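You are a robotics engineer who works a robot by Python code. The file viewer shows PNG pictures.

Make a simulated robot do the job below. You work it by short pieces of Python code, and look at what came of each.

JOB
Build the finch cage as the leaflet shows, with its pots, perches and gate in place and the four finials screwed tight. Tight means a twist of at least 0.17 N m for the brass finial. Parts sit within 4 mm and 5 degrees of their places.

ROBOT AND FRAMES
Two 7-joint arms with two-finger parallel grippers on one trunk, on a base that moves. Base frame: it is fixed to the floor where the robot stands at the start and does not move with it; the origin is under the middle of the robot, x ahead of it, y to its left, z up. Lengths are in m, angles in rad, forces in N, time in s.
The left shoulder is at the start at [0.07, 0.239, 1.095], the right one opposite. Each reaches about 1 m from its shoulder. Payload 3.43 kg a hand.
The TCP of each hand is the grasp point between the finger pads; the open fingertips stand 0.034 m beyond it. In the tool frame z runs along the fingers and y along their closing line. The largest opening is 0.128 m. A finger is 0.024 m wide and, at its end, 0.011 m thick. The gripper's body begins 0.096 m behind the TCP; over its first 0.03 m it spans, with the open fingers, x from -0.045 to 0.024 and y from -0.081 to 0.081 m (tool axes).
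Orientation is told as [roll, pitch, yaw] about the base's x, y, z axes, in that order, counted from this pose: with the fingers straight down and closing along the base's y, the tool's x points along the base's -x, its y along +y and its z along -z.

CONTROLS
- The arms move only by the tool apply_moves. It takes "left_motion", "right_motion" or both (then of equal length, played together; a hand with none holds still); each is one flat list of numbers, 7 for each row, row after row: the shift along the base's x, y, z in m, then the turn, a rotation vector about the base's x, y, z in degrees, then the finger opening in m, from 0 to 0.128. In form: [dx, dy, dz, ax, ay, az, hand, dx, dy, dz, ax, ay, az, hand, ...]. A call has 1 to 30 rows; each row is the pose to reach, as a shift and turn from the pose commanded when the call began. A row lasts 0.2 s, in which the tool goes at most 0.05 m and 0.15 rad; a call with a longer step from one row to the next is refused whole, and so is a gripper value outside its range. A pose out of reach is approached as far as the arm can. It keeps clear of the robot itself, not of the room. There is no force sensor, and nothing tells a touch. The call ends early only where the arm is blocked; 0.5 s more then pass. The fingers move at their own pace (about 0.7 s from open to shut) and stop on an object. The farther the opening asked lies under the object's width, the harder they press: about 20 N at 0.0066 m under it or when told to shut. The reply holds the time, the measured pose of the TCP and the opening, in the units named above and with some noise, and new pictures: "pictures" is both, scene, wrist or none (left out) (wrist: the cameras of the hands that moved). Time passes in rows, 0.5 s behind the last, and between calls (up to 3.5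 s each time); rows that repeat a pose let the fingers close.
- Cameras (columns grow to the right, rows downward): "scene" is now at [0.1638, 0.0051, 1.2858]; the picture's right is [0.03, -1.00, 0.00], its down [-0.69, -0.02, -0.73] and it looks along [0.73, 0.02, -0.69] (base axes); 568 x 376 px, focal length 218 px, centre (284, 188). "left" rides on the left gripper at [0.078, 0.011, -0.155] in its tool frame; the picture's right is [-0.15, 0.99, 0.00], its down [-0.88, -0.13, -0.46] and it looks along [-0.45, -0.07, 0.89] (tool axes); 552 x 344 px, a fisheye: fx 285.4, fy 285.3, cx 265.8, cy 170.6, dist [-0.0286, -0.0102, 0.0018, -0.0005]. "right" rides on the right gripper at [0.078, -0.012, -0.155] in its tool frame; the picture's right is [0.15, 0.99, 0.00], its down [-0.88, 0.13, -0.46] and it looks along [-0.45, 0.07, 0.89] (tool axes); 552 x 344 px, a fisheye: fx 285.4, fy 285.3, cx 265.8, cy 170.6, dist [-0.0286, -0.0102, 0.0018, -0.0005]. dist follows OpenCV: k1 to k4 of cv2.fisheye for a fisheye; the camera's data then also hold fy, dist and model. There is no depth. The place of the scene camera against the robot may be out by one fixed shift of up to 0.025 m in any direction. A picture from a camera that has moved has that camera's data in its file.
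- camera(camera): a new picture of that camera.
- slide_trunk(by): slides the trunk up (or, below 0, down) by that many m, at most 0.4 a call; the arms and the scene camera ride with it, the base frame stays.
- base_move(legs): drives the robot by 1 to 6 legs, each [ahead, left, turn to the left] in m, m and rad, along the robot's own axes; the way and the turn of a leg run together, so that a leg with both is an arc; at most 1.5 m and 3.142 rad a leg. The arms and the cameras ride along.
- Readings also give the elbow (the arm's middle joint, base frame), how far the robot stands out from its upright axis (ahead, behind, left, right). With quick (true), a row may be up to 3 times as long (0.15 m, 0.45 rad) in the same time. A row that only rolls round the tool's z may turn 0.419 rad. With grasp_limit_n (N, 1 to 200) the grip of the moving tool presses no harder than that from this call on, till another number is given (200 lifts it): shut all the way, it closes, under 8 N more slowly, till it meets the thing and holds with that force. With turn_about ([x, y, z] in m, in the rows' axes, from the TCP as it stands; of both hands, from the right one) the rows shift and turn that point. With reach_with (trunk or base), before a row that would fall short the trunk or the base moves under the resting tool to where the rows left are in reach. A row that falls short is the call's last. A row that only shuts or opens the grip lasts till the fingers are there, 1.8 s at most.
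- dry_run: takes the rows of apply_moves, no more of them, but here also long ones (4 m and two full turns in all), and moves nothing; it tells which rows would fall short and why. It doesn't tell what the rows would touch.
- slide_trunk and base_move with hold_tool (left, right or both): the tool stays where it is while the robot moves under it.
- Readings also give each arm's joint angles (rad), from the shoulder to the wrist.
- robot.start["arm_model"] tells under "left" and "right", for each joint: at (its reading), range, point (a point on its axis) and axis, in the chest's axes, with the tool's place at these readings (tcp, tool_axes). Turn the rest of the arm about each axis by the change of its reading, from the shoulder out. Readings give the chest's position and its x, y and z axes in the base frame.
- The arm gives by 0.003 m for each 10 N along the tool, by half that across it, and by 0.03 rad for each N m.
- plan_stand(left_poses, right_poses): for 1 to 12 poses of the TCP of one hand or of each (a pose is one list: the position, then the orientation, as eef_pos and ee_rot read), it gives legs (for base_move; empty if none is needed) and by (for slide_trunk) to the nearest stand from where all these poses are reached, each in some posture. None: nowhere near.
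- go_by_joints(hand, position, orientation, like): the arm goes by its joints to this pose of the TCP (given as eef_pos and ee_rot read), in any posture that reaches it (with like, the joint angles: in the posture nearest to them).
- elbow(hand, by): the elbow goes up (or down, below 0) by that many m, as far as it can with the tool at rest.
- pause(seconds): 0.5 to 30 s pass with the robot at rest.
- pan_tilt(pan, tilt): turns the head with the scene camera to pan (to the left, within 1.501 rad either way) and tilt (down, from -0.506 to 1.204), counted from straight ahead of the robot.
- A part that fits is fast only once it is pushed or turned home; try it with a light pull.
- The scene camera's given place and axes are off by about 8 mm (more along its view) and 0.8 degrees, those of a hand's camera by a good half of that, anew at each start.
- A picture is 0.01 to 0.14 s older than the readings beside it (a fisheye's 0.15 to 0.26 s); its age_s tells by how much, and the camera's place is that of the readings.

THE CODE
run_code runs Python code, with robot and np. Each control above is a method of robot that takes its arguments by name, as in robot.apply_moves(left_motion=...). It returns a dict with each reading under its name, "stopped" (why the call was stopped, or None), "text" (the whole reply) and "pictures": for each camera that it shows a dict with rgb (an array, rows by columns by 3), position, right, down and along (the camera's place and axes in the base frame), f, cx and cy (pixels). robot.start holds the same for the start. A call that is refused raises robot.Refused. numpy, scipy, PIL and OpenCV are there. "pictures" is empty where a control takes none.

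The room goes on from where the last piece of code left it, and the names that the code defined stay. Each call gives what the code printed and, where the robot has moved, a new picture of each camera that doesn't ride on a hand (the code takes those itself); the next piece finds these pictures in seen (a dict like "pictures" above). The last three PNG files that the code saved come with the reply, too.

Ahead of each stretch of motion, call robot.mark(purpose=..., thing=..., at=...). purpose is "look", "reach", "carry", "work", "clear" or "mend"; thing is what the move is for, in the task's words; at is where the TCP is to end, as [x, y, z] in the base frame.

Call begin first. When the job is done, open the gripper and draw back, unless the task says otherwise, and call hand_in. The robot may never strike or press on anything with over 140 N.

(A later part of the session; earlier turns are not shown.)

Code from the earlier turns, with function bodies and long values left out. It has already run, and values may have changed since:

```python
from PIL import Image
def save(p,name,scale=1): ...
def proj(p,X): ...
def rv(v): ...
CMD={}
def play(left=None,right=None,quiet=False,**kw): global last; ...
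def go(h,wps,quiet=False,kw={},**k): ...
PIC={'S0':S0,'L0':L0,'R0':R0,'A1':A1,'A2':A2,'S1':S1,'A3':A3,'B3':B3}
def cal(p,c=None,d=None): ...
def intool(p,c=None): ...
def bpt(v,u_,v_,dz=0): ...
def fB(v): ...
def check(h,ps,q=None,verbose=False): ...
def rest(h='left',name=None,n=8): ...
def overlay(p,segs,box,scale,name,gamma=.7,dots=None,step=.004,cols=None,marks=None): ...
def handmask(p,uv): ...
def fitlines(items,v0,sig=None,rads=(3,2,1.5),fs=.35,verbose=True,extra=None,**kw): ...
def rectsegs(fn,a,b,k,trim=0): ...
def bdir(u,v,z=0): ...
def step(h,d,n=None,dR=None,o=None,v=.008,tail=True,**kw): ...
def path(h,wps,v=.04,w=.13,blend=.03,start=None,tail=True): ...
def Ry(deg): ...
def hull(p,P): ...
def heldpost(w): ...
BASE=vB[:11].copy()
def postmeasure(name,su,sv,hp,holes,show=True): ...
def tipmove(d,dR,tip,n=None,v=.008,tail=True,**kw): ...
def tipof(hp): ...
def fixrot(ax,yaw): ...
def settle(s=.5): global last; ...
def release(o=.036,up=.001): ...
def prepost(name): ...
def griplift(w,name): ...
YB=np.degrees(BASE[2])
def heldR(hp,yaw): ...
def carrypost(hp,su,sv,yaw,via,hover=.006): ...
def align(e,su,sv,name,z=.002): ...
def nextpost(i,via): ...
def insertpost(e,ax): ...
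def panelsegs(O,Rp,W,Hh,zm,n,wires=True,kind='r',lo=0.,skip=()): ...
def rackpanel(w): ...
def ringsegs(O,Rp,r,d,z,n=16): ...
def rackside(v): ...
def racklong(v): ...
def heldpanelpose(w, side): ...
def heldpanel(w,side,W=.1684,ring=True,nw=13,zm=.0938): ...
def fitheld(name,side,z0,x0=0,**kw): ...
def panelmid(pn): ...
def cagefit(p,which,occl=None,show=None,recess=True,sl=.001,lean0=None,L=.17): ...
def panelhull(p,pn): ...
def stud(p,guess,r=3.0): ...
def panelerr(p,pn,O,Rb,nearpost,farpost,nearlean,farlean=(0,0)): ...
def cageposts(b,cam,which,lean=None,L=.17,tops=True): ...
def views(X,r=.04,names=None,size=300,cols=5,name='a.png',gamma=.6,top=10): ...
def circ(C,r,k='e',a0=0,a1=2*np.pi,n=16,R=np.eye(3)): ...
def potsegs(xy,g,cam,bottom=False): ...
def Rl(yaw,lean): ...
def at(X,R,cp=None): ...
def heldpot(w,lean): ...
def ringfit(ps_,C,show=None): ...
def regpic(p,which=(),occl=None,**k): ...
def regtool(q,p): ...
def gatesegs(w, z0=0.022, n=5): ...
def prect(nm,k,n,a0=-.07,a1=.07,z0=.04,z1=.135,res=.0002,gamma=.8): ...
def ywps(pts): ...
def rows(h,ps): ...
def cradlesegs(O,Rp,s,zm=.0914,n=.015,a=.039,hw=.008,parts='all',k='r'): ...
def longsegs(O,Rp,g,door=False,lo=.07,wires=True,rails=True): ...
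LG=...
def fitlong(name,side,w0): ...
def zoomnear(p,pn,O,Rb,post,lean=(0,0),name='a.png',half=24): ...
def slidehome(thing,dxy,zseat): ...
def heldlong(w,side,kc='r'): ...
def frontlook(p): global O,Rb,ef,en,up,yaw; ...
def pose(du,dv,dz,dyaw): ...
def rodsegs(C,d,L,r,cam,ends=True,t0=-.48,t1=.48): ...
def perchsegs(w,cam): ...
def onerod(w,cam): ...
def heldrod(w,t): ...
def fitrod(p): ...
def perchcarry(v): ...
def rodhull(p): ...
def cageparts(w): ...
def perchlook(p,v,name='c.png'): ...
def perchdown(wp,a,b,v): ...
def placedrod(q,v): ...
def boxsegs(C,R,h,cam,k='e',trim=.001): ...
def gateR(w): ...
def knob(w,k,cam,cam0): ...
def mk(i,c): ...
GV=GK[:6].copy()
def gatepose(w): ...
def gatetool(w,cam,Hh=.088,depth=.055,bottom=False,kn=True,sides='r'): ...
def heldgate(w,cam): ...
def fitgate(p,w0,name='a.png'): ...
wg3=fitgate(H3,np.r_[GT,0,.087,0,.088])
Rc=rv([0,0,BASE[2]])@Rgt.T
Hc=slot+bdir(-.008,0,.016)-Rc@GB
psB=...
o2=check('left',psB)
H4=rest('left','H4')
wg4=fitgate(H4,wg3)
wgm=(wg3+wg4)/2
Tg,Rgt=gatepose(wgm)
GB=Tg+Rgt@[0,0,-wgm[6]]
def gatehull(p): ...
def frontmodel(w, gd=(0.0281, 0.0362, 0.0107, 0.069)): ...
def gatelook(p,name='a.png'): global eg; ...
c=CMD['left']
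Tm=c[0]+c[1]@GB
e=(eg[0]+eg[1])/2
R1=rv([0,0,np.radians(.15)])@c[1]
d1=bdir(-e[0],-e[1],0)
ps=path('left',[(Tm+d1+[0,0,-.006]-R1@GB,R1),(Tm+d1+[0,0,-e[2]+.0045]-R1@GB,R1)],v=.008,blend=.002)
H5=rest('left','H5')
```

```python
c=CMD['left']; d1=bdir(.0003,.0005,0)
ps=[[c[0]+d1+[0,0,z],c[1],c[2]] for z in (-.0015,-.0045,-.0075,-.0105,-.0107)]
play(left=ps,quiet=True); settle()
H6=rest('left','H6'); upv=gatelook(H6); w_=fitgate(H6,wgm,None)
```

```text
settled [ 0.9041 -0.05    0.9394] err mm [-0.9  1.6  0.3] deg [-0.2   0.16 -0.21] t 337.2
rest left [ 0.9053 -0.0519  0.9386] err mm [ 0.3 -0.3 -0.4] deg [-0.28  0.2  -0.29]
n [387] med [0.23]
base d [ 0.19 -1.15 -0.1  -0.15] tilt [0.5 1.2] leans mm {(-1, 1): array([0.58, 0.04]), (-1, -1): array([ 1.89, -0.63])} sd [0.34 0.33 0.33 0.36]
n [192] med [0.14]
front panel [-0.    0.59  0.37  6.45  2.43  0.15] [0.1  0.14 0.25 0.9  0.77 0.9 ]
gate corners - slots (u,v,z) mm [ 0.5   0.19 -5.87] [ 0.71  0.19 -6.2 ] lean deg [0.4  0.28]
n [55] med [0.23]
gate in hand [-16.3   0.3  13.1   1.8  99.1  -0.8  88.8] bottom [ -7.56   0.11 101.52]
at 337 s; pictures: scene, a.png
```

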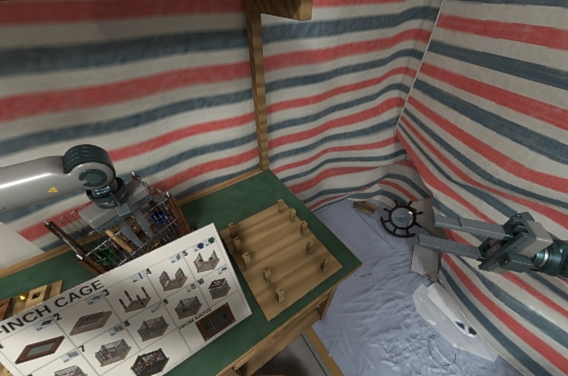

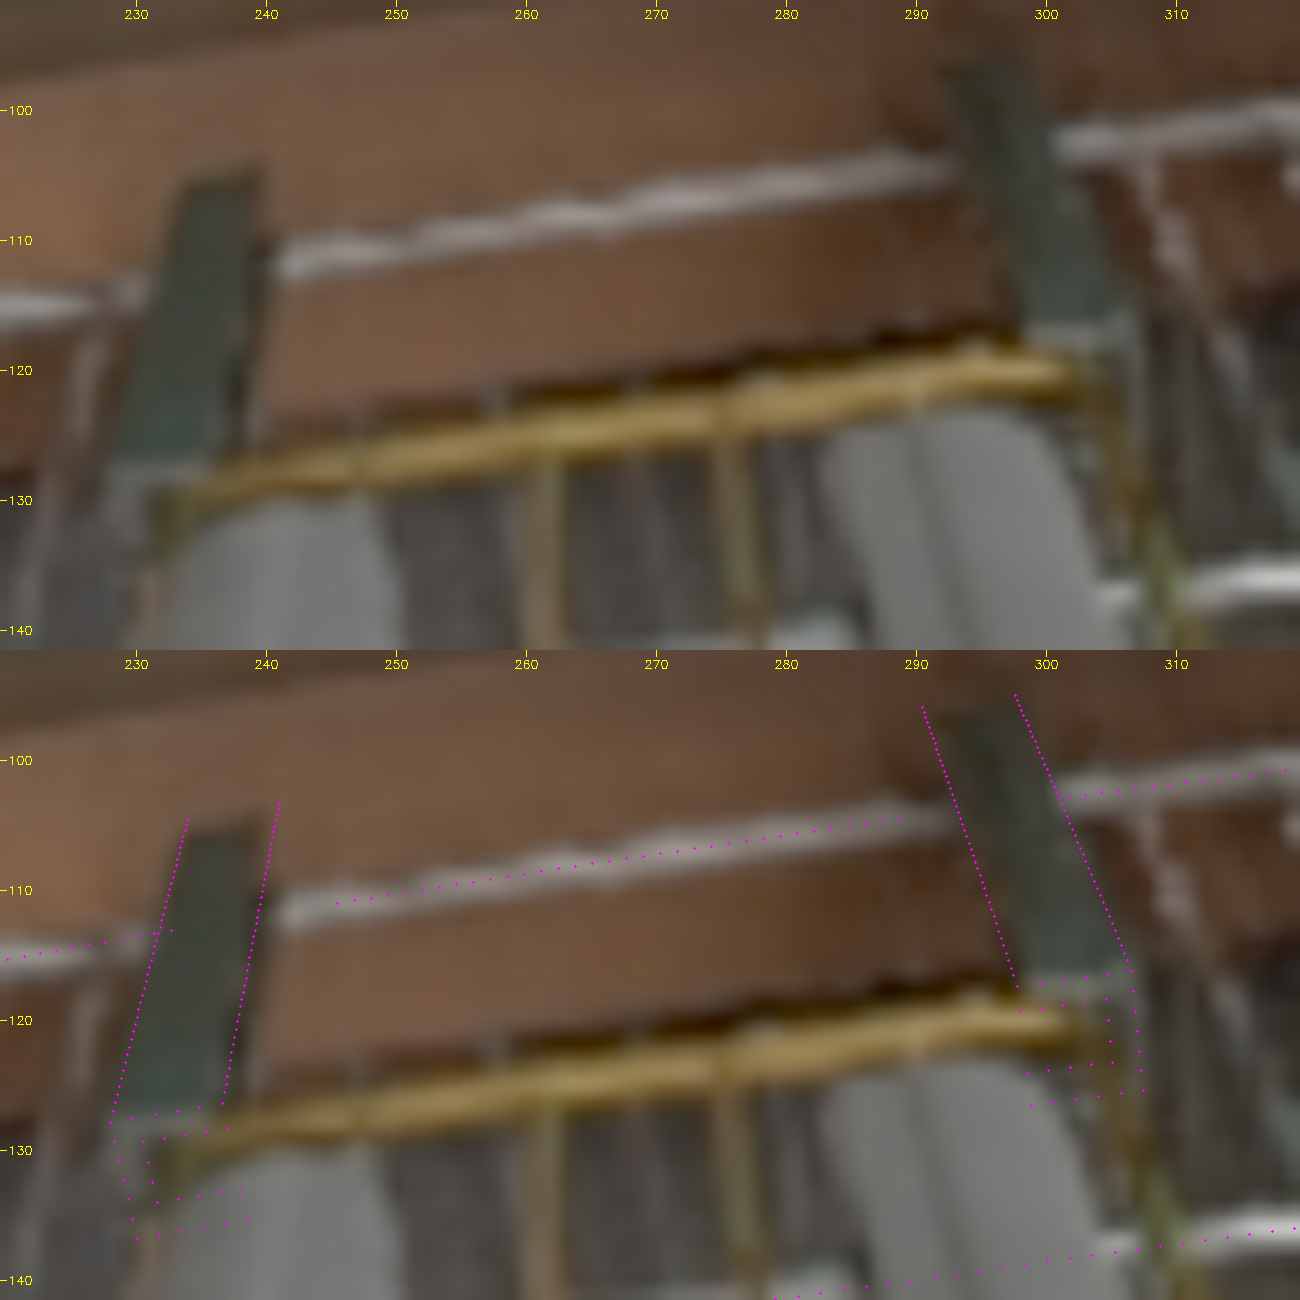

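```python
c=CMD['left']; d1=bdir(-.0009,-.0002,-.057)
go('left',[(c[0]+d1,None)],v=.014,quiet=True); settle()
H7=rest('left','H7'); w_=fitgate(H7,wgm,None); upv=gatelook(H7); save(H7,'b.png',2)
```

```text
settled [ 0.9043 -0.0506  0.8825] err mm [0.  1.6 0.4] deg [-0.2   0.16 -0.21] t 339.5
rest left [ 0.9043 -0.0516  0.8816] err mm [ 0.   0.6 -0.4] deg [-0.29  0.06 -0.17]
n [42] med [0.12]
gate in hand [-16.4  -0.1  13.    4.  102.   -1.4  88.8] bottom [ -7.34  -0.44 101.38]
n [406] med [0.24]
base d [-0.43  0.09  0.08 -0.5 ] tilt [-0.3  0.6] leans mm {(-1, 1): array([0.78, 0.76]), (-1, -1): array([1.14, 0.72])} sd [0.49 0.55 0.56 0.73]
n [105] med [0.14]
front panel [ 0.32  0.24  0.28  5.2   2.4  -0.16] [0.14 0.17 0.27 1.2  0.82 0.97]
gate corners - slots (u,v,z) mm [ -0.32   0.26 -62.4 ] [ -0.03   0.26 -62.72] lean deg [0.29 0.29]
at 339 s; pictures: scene, a.png, b.png
```

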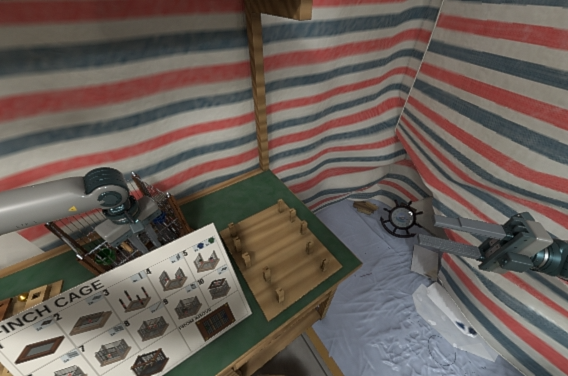

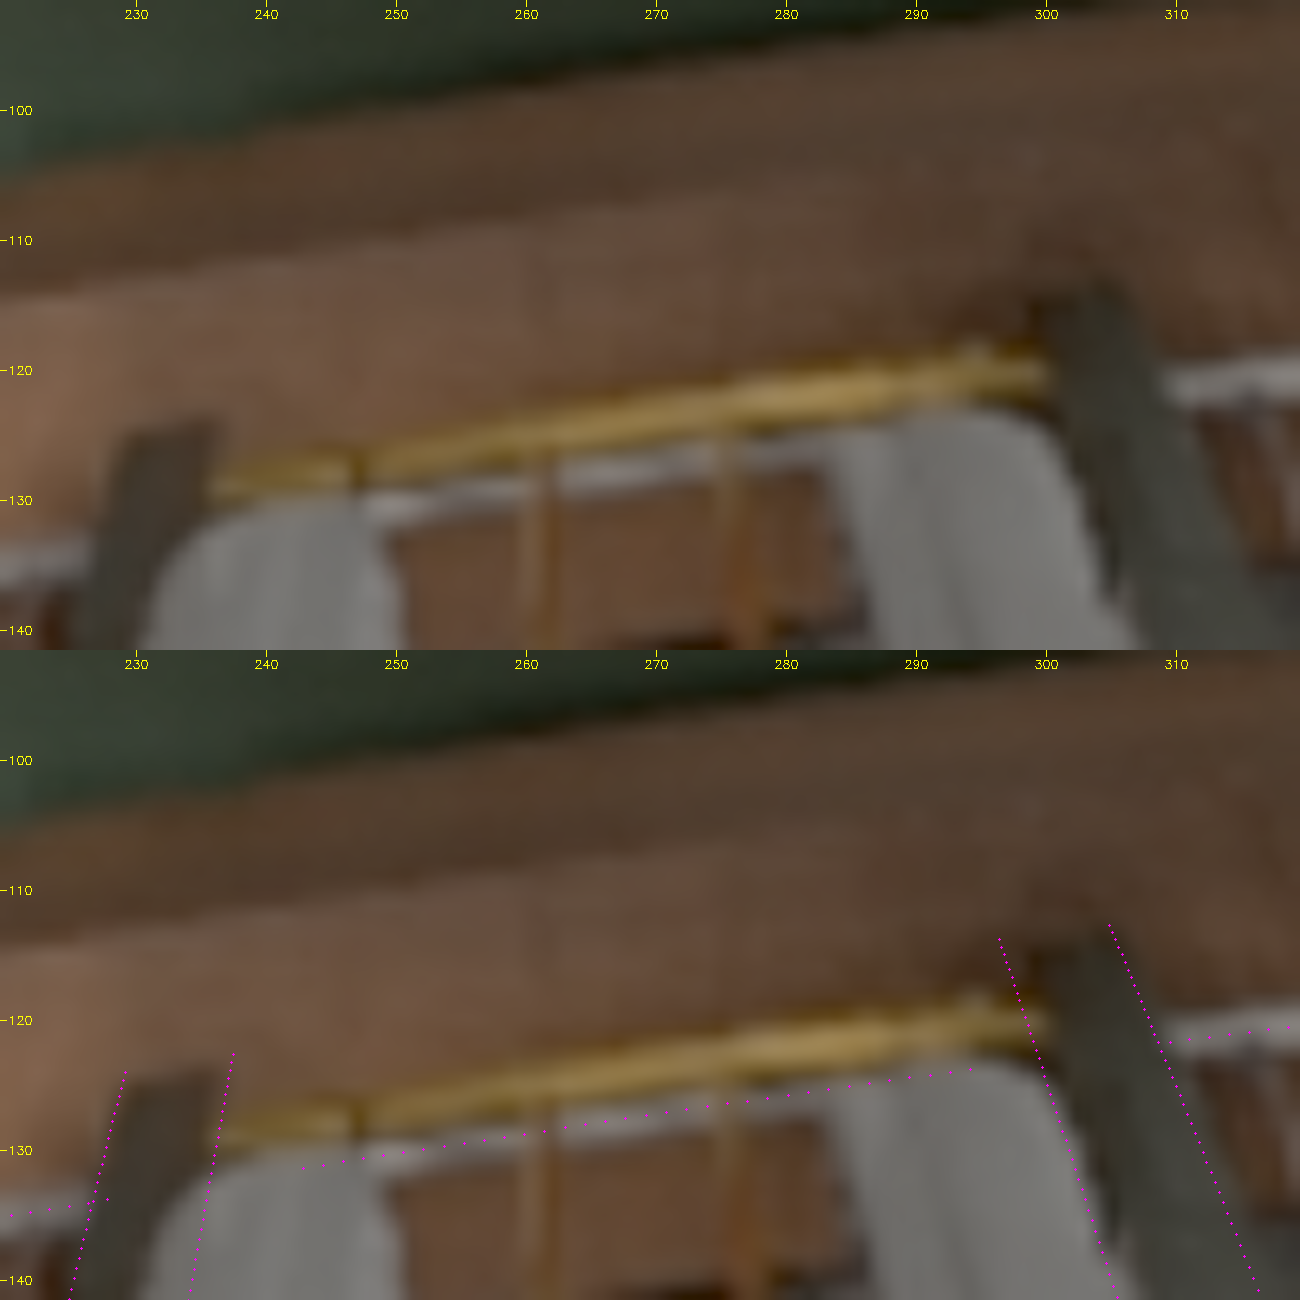

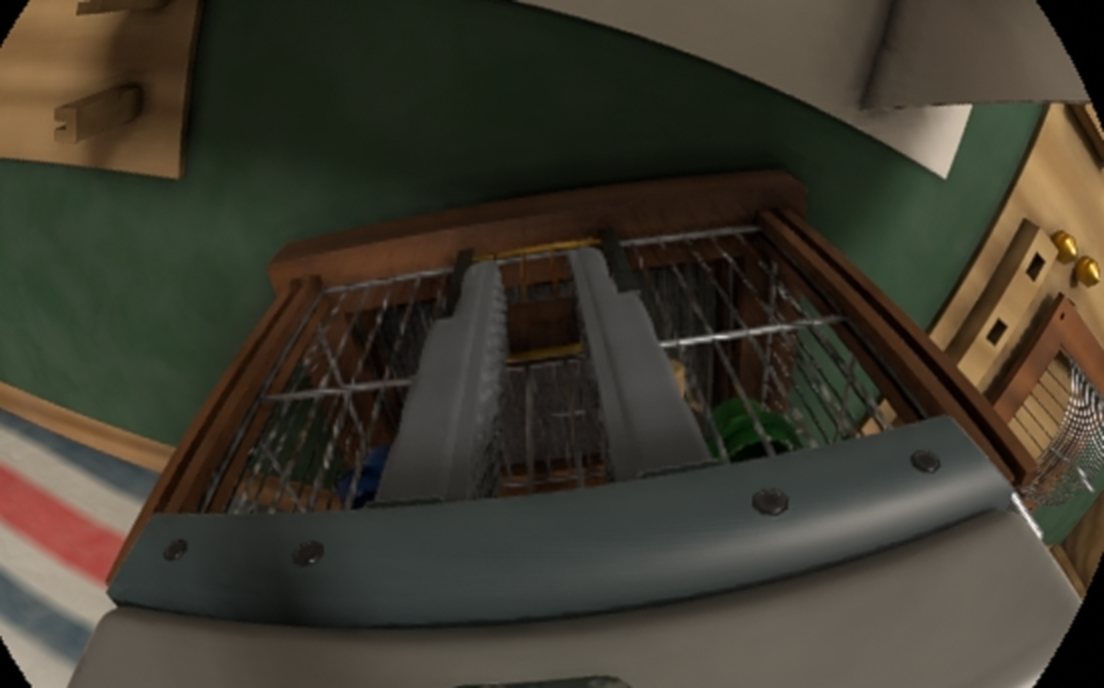

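```python
robot.mark(purpose='work',thing='gate',at=[.9043,-.052,.875])
step('left',[0,0,-.009],n=3); settle()
H8=rest('left','H8'); w_=fitgate(H8,wgm,None); upv=gatelook(H8)
```

```text
step -> [ 0.9042 -0.0517  0.8744] err mm [-0.1  0.5  1.3] deg [-0.15  0.06 -0.16] open 0.0231 elbow [0.8288, 0.2689, 1.1776] t 340.3
settled [ 0.9041 -0.0518  0.8743] err mm [-0.2  0.4  1.2] deg [-0.16 -0.07 -0.27] t 340.8
rest left [ 0.9041 -0.052   0.8757] err mm [-0.2  0.2  2.6] deg [-0.09  0.02 -0.1 ]
n [44] med [0.18]
gate in hand [-15.8   0.5  13.5   1.4  89.6  -2.8  88.6] bottom [ -7.85   0.33 101.74]
n [410] med [0.25]
base d [-0.49  0.74  0.06  1.31] tilt [0.1 0.9] leans mm {(-1, 1): array([1.36, 0.99]), (-1, -1): array([0.97, 0.8 ])} sd [0.44 0.47 0.59 0.74]
n [118] med [0.19]
front panel [ 0.31  0.81  0.2   4.73  3.66 -0.06] [0.15 0.16 0.28 1.23 0.83 0.96]
gate corners - slots (u,v,z) mm [ -0.64  -0.99 -70.13] [ -0.37  -0.99 -70.3 ] lean deg [0.17 0.15]
at 341 s; pictures: scene, a.png
```

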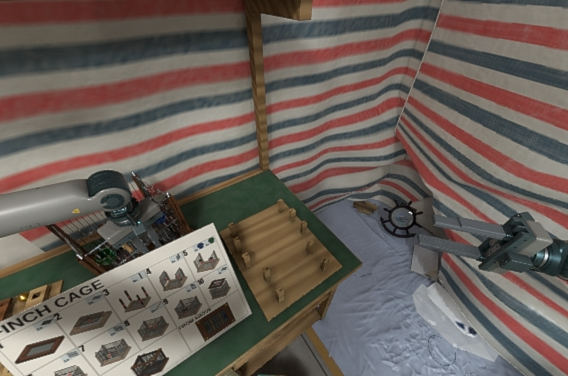

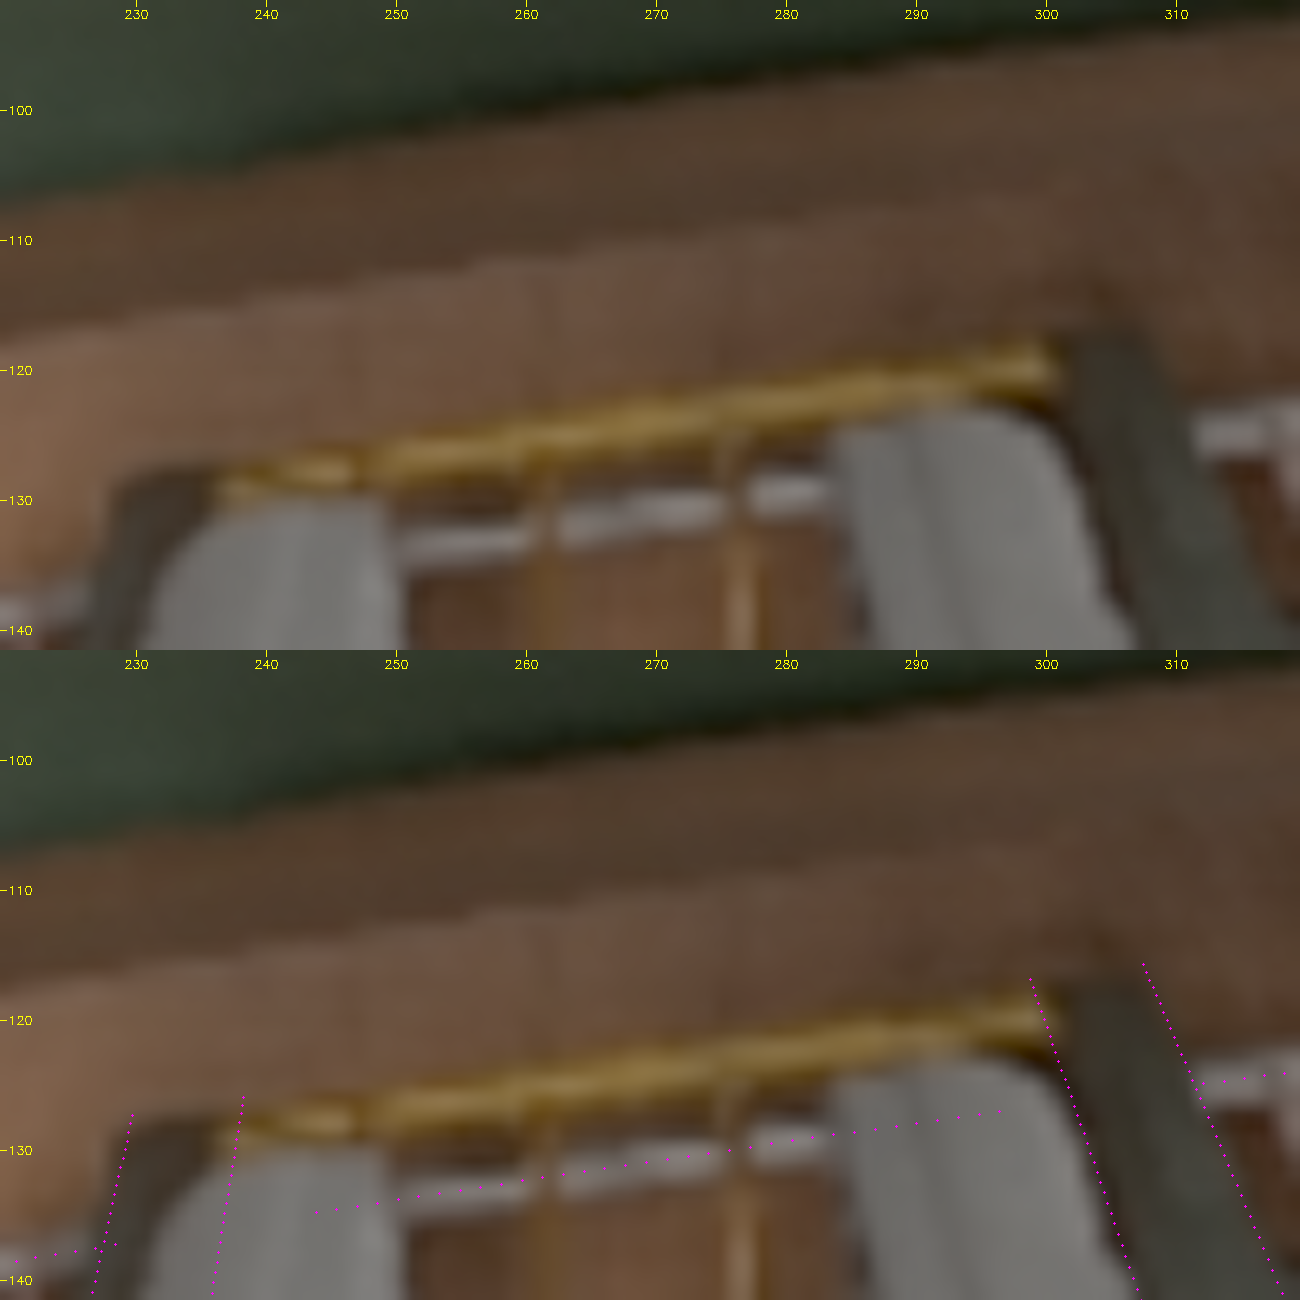

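```python
c=CMD['left']; p=c[0]+[0,0,.001]
robot.mark(purpose='clear',thing='gate',at=[float(p[0])-.005,float(p[1]),1.04])
ps=[[p,c[1],.0305]]+path('left',[(p+bdir(-.004,0,.022),None,.0305),(p+bdir(-.006,0,.16),Rl(YB+5,1),.036)],start=[p,c[1],.0305],v=.034,blend=.006)
check('left',ps); play(left=ps,quiet=True); settle()
H9=rest('left','H9'); save(H9,'b.png',2)
q=regpic(H9,[(-1,1),(-1,-1)])[0]
S=gatesegs(np.r_[bpt(BASE,-.0964,0,.0897),BASE[2],0,GV[5]])
overlay(q,S,(220,80,330,170),10,'a.png',step=.004)
print(views([.9507,.4886,.85],.06,top=10,name='c.png'))
```

```text
check left: rows 9 shelf gap elbow 0.118 fore 0.101 leaflet gap 0.109 elbow z 1.180..1.233 miss 0.0000 joint margin [1.51 1.34 1.06 0.41 0.96 0.31 1.8 ] end q [ 1.46  1.22 -1.35  2.09 -1.56  1.7  -1.15] elbow [0.832 0.273 1.233]
settled [ 0.8987 -0.0541  1.0344] err mm [-0.1  0.5  0.3] deg [-0.38  0.34 -0.13] t 343.6
rest left [ 0.9    -0.0536  1.0343] err mm [1.2 0.9 0.3] deg [-0.24  0.43 -0.04]
n [253] med [0.23]
base d [ 0.66  0.7  -0.03  0.4 ] tilt [-0.2  0.5] leans mm {(-1, 1): array([0.47, 0.35]), (-1, -1): array([1.1, 0.5])} sd [0.38 0.39 0.36 0.37]
['Y6', 'Q7', 'X7', 'X8', 'X6', 'X5', 'X4', 'G8', 'L4', 'L4b', 'G10', 'X3', 'H7', 'H6', 'H5', 'G3', 'H4', 'G5', 'L3', 'A2', 'H9', 'B3', 'A3', 'A1', 'L5', 'L6', 'A7', 'A8', 'A9', 'A10', 'S0', 'S2', 'S1']
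at 344 s; pictures: scene, b.png, a.png, c.png
```

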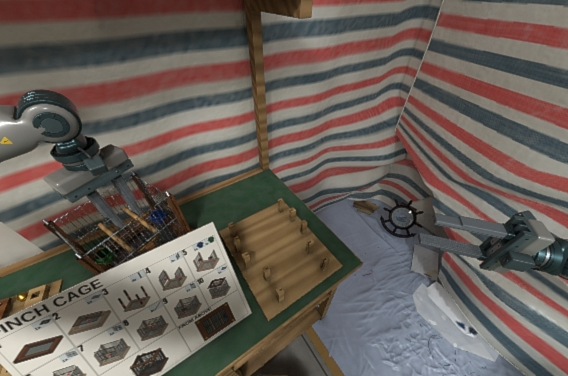

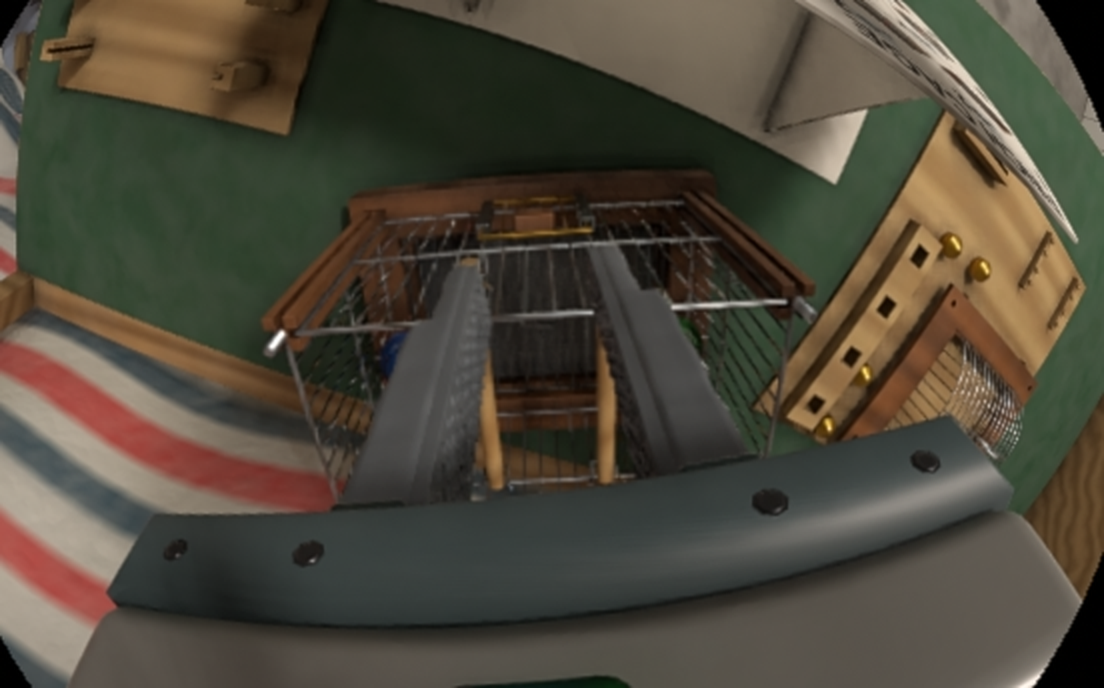

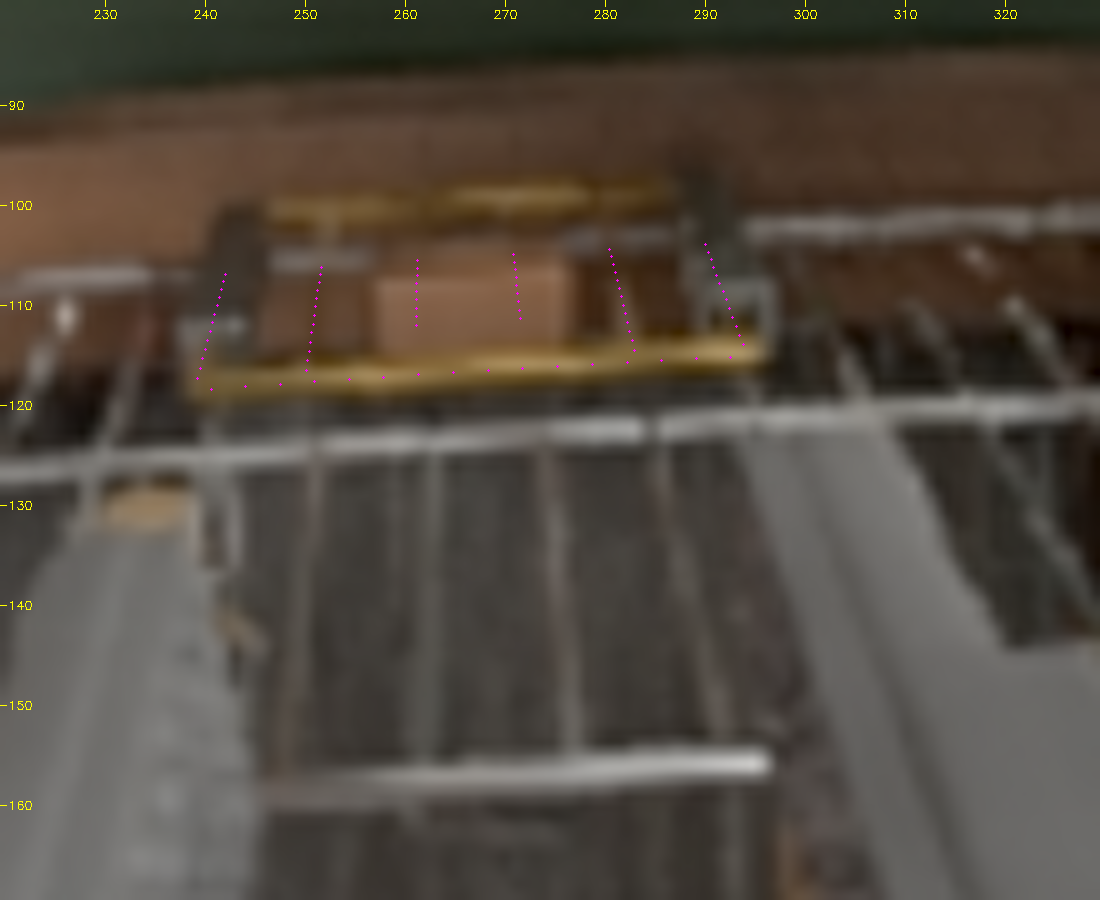

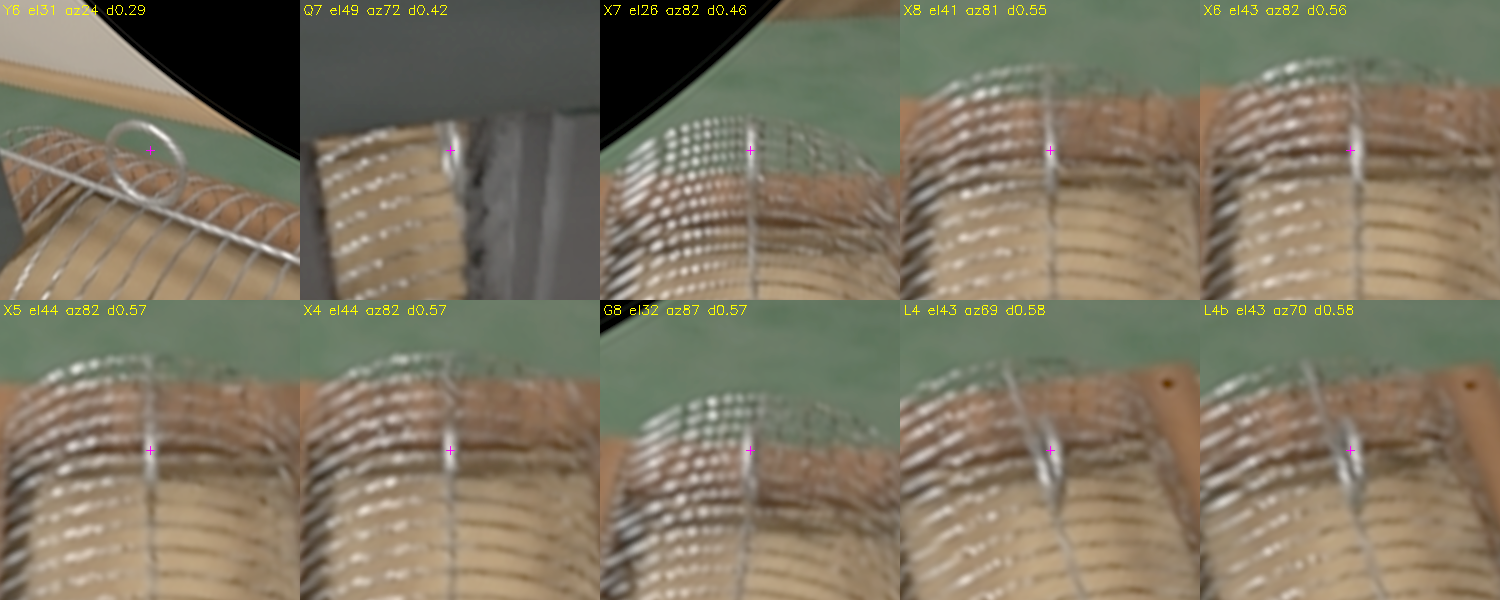

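```python
def vcirc(C,d,r,k='rb',n=12,a0=0,a1=2*np.pi):
    d=np.array(d,float); R=np.stack([d,[0,0,1.],np.cross(d,[0,0,1.])],1); return circ(C,r,k,a0,a1,n,R)
def roofsegs(O,R,g,cam=None,ring=True,inner=True):
    """O: middle of the frame's top; g: outer a,b, inner a,b, hole r, ridge z, ring z, ring r"""
    f=lambda a,b,z=0:O+R@[a,b,z]
    S=rectsegs(f,g[0],g[1],'e',.004)
    if inner: S+=rectsegs(f,g[2],g[3],'e',.004)
    for su in (-1,1):
        for sv in (-1,1): S+=circ(f(su*.09,sv*.12),g[4],'e',n=6,R=R)
    S.append((f(0,-.085,g[5]),f(0,.085,g[5]),'rb'))
    if ring: S+=circ(f(0,0,g[6]),g[7],'rb',-.6,np.pi+.6,10,R@np.array([[0,0,1.],[1,0,0],[0,1,0]]))
    return S
NM=['Y6','Y7','X8','X7','G8','G10','G1','G2','G6','L4b','L3','X3','P1','Q1','H4','B3','Y1']
def mk(i):
    return lambda w:roofsegs(w[:3]+w[12+3*i:15+3*i],rv([0,0,w[3]]),w[4:12])
items=[(cal(PIC[n]),mk(i)) for i,n in enumerate(NM)]
v0=np.r_[.9507,.4886,.769,np.radians(-7.5),.22,.28,.14,.20,.004,.058,.076,.017,np.zeros(3*len(NM))]
RF,sd,d=fitlines(items,v0,np.r_[.002,.002,.002,.01,.004,.004,.01,.01,.001,.004,.004,.002,[.001]*(3*len(NM))],rads=(5,3,2,1.3),step=4.)
print(np.round(RF[:12]*1000,1),np.round(sd[:12]*1000,2))
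overlay(items[0][0],items[0][1](RF),(0,60,180,300),5,'a.png',step=.004)
overlay(items[2][0],items[2][1](RF),(360,50,520,220),6,'b.png',step=.004)
overlay(items[6][0],items[6][1](RF),(0,0,220,260),4,'c.png',step=.004)
```

```text
n [190, 172, 188, 160, 163, 166, 261, 211, 212, 122, 141, 175, 76, 41, 107, 142, 58] med [0.24, 0.31, 0.19, 0.2, 0.19, 0.23, 0.15, 0.16, 0.22, 0.36, 0.24, 0.23, 0.25, 0.34, 0.24, 0.34, 0.09]
[ 949.7  488.4  769.4 -135.   211.4  270.6  132.1  180.3    3.7   53.    77.    14.1] [0.26 0.3  0.33 0.3  0.17 0.2  0.13 0.18 0.08 0.08 0.41 0.27]
at 344 s; pictures: a.png, b.png, c.png
```

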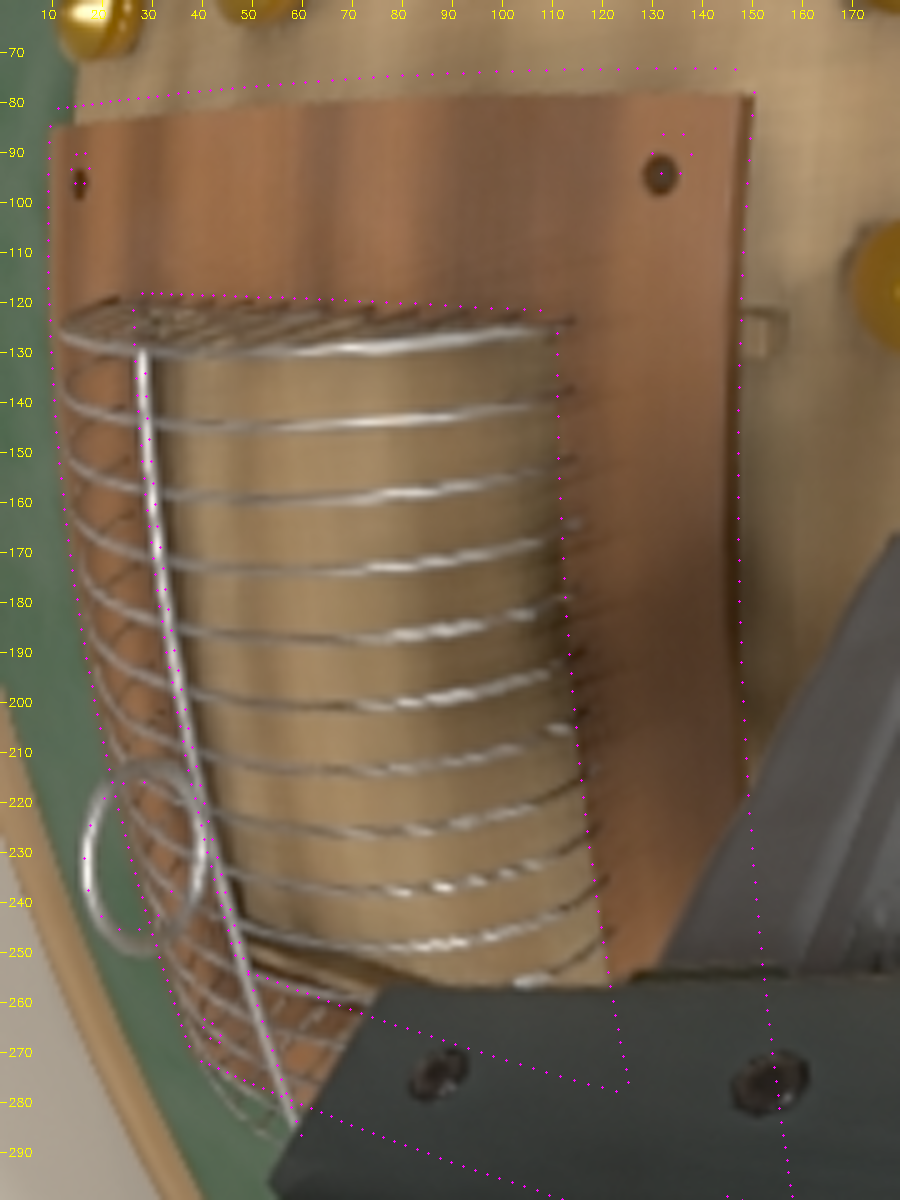

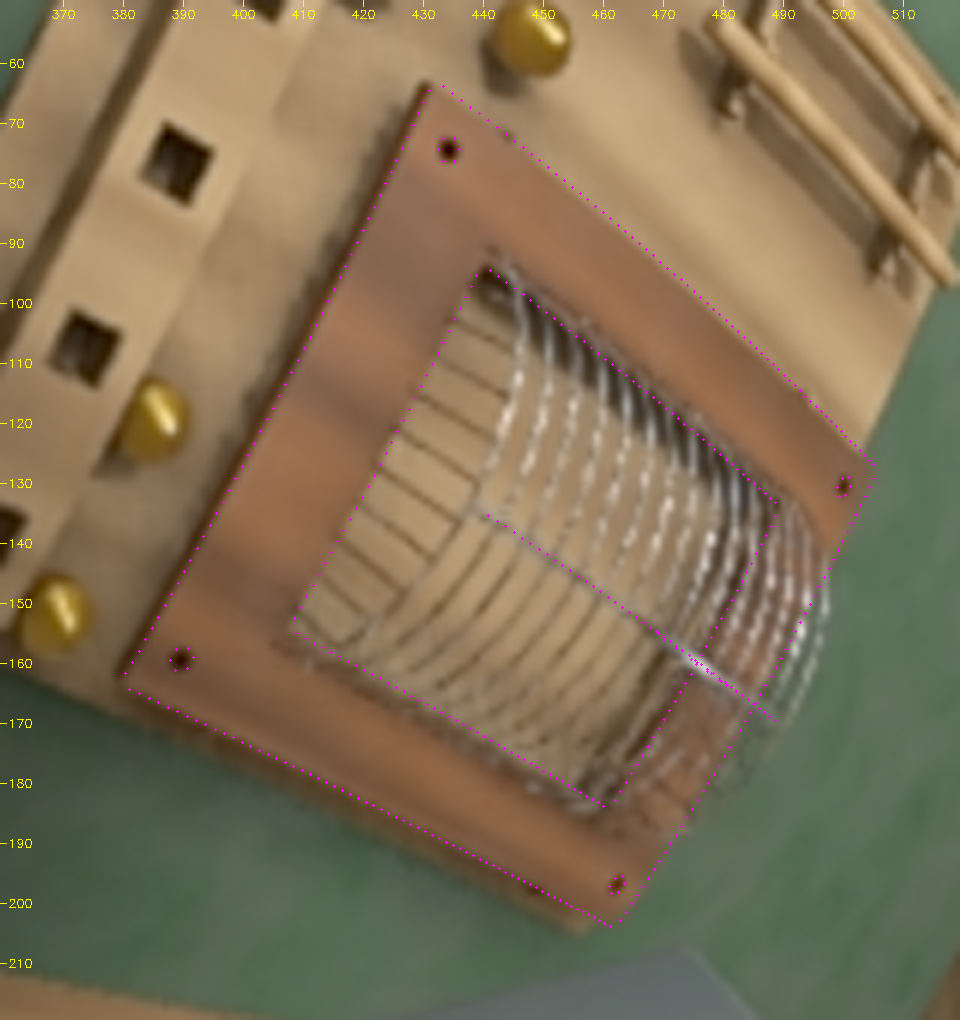

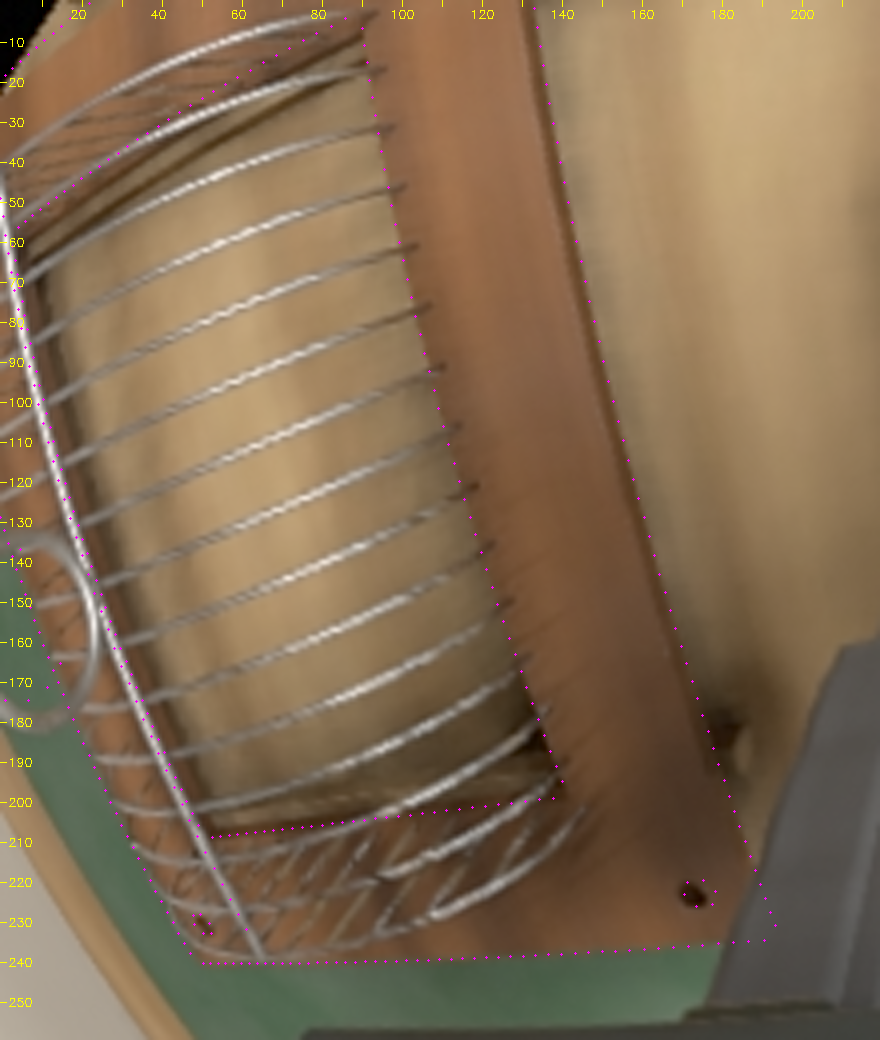

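```python
RC=np.array([.950,.4886,.842]); Rg=Ry(82.3)
robot.mark(purpose='reach',thing='roof',at=[.95,.4886,.861])
psA=path('left',[((.915,.17,1.035),Ry(52),.03),(RC+[-.004,-.04,.13],Ry(80),.026),(RC+[0,0,.06],Rg,.024)],v=.042,w=.14,blend=.035)
check('left',psA); play(left=psA); settle()
R1=rest('left','R1'); save(R1,'a.png',2)
```

```text
check left: rows 17 shelf gap elbow 0.118 fore 0.100 leaflet gap 0.170 elbow z 1.236..1.260 miss 0.0000 joint margin [1.48 0.64 0.75 0.4  1.31 0.32 1.29] end q [ 1.45  1.87 -1.81  1.27 -1.42  1.24 -1.71] elbow [0.627 0.454 1.247]
left pos [0.9498 0.4899 0.9   ] rpy [0.    0.003 1.436] open 0.0247 | err mm [-0.2  1.3 -2. ] deg [-0.2  0.  -0. ]
   q [1.421, 1.862, -1.815, 1.255, -1.396, 1.215, -1.728] elbow [0.6327, 0.4537, 1.2518]
right pos [ 0.4315 -0.618   1.0491] rpy [-1.569 -0.003  2.267] open 0.0593 | err mm [ 1.5  2.  -0.9] deg [ 0.1  0.2 -0.1]
   q [0.401, 1.536, -0.948, 1.974, 0.136, 0.929, -0.618] elbow [-0.0406, -0.6975, 1.213]
t 348.2 chest [0.2677, -0.0964, 1.2432] base [0.2664, -0.0969, -0.623] stopped None
settled [0.9497 0.4898 0.9001] err mm [-0.3  1.2 -1.9] deg [-0.17  0.02 -0.02] t 348.7
rest left [0.9483 0.4889 0.9025] err mm [-1.7  0.3  0.5] deg [-0.25  0.12 -0.03]
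at 349 s; pictures: scene, a.png
```

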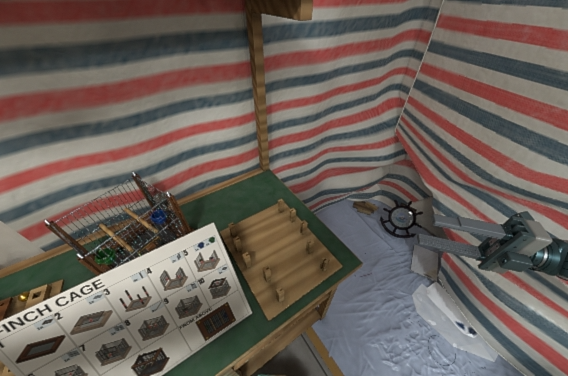

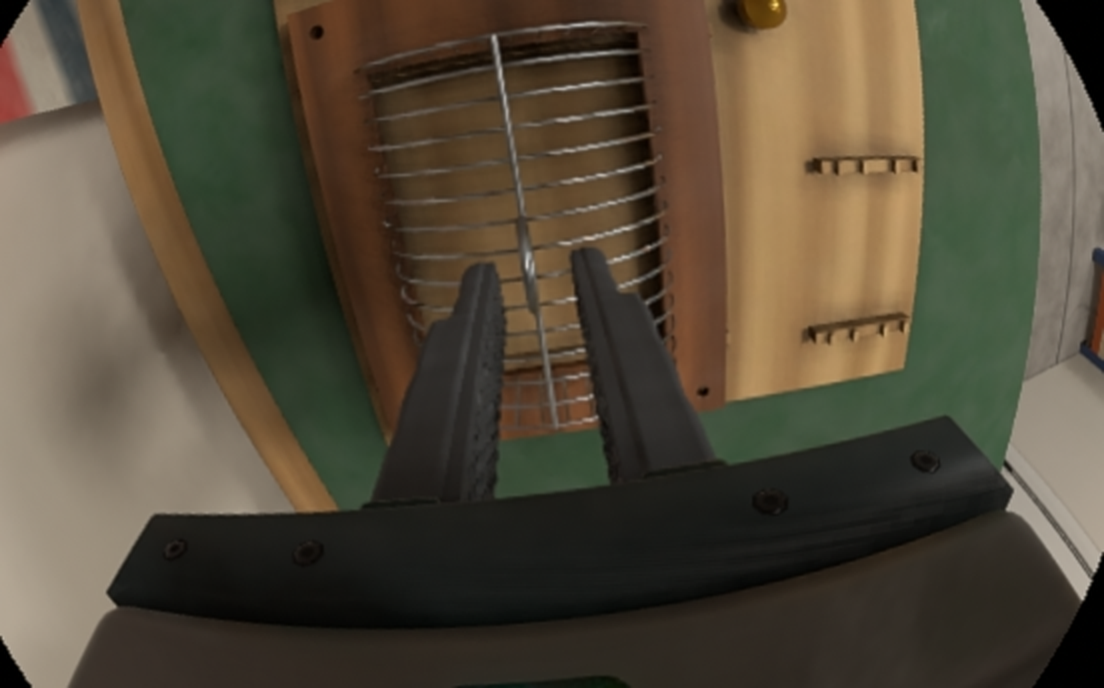

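```python
def blob(p,uv,r=3.5,sgn=-1):
    g=p['f32'].mean(2)*sgn; u,v=uv; yy,xx=np.mgrid[:g.shape[0],:g.shape[1]]
    for i in range(8):
        D=np.hypot(xx-u,yy-v); m=D<r+1.5; bg=np.median(g[(D>r+.5)&(D<r+2.5)]); pk=g[m].max()
        wt=np.clip((g-bg)/(pk-bg+1e-6)-.25,0,.5)*m; u,v=(wt*xx).sum()/wt.sum(),(wt*yy).sum()/wt.sum()
    return np.array([u,v]),(pk-bg),np.sqrt((((g-bg)/(pk-bg+1e-6)>.5)&m).sum()/np.pi)
def roofsegs2(O,R,g,camloc,ring=True):
    """g: outer a,b, inner a,b, thickness, ridge z, ring z, ring r; camloc: camera in the roof's frame"""
    f=lambda a,b,z=0:O+R@[a,b,z]; S=[]; t=g[4]
    for ax in (0,1):
        for s in (-1,1):
            for (A,B),outer in (((g[0],g[1]),1),((g[2],g[3]),0)):
                h=(A,B)[ax]/2*s; l=(A,B)[1-ax]/2-.005
                e=(lambda z:(f(h,-l,z),f(h,l,z),'e')) if ax==0 else (lambda z:(f(-l,h,z),f(l,h,z),'e'))
                nominal=((.105,.135) if outer else (.066,.09))[ax]
                facing=(camloc[ax]*s>nominal) if outer else (camloc[ax]*s<nominal)
                if outer or ax==0: S.append(e(-t) if facing else e(0))
    S.append((f(0,-.085,g[5]),f(0,-.022,g[5]),'rb')); S.append((f(0,.022,g[5]),f(0,.085,g[5]),'rb'))
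    if ring: S+=circ(f(0,0,g[6]),g[7],'rb',-.6,np.pi+.6,10,R@np.array([[0,0,1.],[1,0,0],[0,1,0]]))
    return S
NM=['R1','Y6','Y7','X8','X7','G8','G10','G1','G2','L4b','L3','X3','P1','H4','Y1']
O0,R0_=np.array([.9505,.4886,.769]),rv([0,0,np.radians(-7.6)])
HB=[]
for i,n in enumerate(NM):
    q=cal(PIC[n])
    for su in (-1,1):
        for sv in (-1,1):
            X=O0+R0_@[su*.09,sv*.12,0]; uv=proj(q,X)
            if 6<uv[0]<546 and 6<uv[1]<338 and handmask(q,uv[None])[0] and np.hypot(uv[0]-266,uv[1]-171)<290:
                c_,k,r_=blob(q,uv,max(.0035*285/np.linalg.norm(X-q['position'])+.5,2.5))
                if k>15 and np.linalg.norm(c_-uv)<4.5: HB.append((i,su,sv,c_,q)); 
print(len(HB),[(NM[h[0]],h[1],h[2]) for h in HB])
def mk(i,q):
    cl=R0_.T@(q['position']-O0); return lambda w:roofsegs2(w[:3]+w[12+3*i:15+3*i],rv([0,0,w[3]]),w[4:12],cl,ring=NM[i] in('Y6','Y7','G1','G2','L3'))
items=[(cal(PIC[n]),mk(i,cal(PIC[n]))) for i,n in enumerate(NM)]
def hres(w): return np.concatenate([(proj(q,w[:3]+w[12+3*i:15+3*i]+rv([0,0,w[3]])@[su*.09,sv*.12,0])-c_) for i,su,sv,c_,q in HB])
ex=lambda w:(lambda e:np.sign(e)*np.sqrt(np.log1p((e/.4)**2))*4)(hres(w))
v0=np.r_[O0,np.radians(-7.6),.21,.27,.132,.18,.006,.053,.0725,.0165,np.zeros(3*len(NM))]
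RF,sd,d=fitlines(items,v0,np.r_[.002,.002,.002,.01,.003,.003,.003,.003,.002,.003,.003,.001,[.001]*(3*len(NM))],rads=(3,2,1.3),step=4.,extra=ex)
print(np.round(RF[:12]*1000,1),np.round(sd[:12]*1000,2)); print(np.round(hres(RF),1)); print(np.round(RF[12:].reshape(-1,3)[:3]*1000,1))
overlay(items[1][0],items[1][1](RF),(0,60,180,300),5,'a.png',step=.004)
overlay(items[0][0],items[0][1](RF),(130,0,380,230),5,'b.png',step=.004)
```

```text
37 [('R1', 1, -1), ('Y6', -1, -1), ('Y6', 1, -1), ('Y6', 1, 1), ('Y7', -1, -1), ('Y7', 1, 1), ('X8', -1, -1), ('X8', -1, 1), ('X8', 1, -1), ('X8', 1, 1), ('X7', -1, -1), ('X7', 1, -1), ('G8', -1, -1), ('G8', -1, 1), ('G8', 1, -1), ('G8', 1, 1), ('G10', -1, -1), ('G10', -1, 1), ('G10', 1, -1), ('G10', 1, 1), ('G1', 1, 1), ('G2', -1, 1), ('G2', 1, 1), ('L4b', -1, 1), ('L4b', 1, 1), ('L3', -1, -1), ('L3', -1, 1), ('L3', 1, -1), ('L3', 1, 1), ('X3', -1, -1), ('X3', -1, 1), ('X3', 1, -1), ('X3', 1, 1), ('P1', -1, -1), ('H4', -1, -1), ('H4', -1, 1), ('Y1', -1, -1)]
n [162, 186, 124, 120, 97, 104, 106, 188, 154, 75, 93, 113, 78, 61, 55] med [0.23, 0.28, 0.23, 0.22, 0.29, 0.19, 0.17, 0.1, 0.14, 0.41, 0.31, 0.26, 0.41, 0.29, 0.17]
[ 950.5  489.7  768.5 -135.   210.3  268.5  132.4  180.     2.3   54.    74.3   17.4] [0.26 0.28 0.29 0.22 0.11 0.15 0.14 3.   0.13 0.1  0.4  0.27]
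[ 0.   0.   1.7 -0.4  0.3 -0.2  0.1  2.1  2.5 -0.7  3.6  0.2  0.   0.1 -0.   0.2  0.2 -0.1 -0.1  0.3  0.   0.1  0.4  0.1  0.1  0.1  0.   0.1  0.3 -0.1 -0.1
  0.4  0.1  0.1  0.   0.1  0.  -0.1 -0.1  0.2  0.4  0.1  2.1 -0.  -0.9  1.8 -0.1  0.   0.3  0.  -0.1  0.5  0.  -0.1  0.1 -0.3  0.3  0.  -0.  -0.   0.   0.2
  0.3 -0.1  0.1  0.4 -0.2 -0.1  0.2  0.  -0.   0.3 -0.  -0.2]
[[ 0.7 -0.9  0.1]
 [-1.5  1.5  1.9]
 [-1.  -0.1  0.3]]
at 349 s; pictures: a.png, b.png
```

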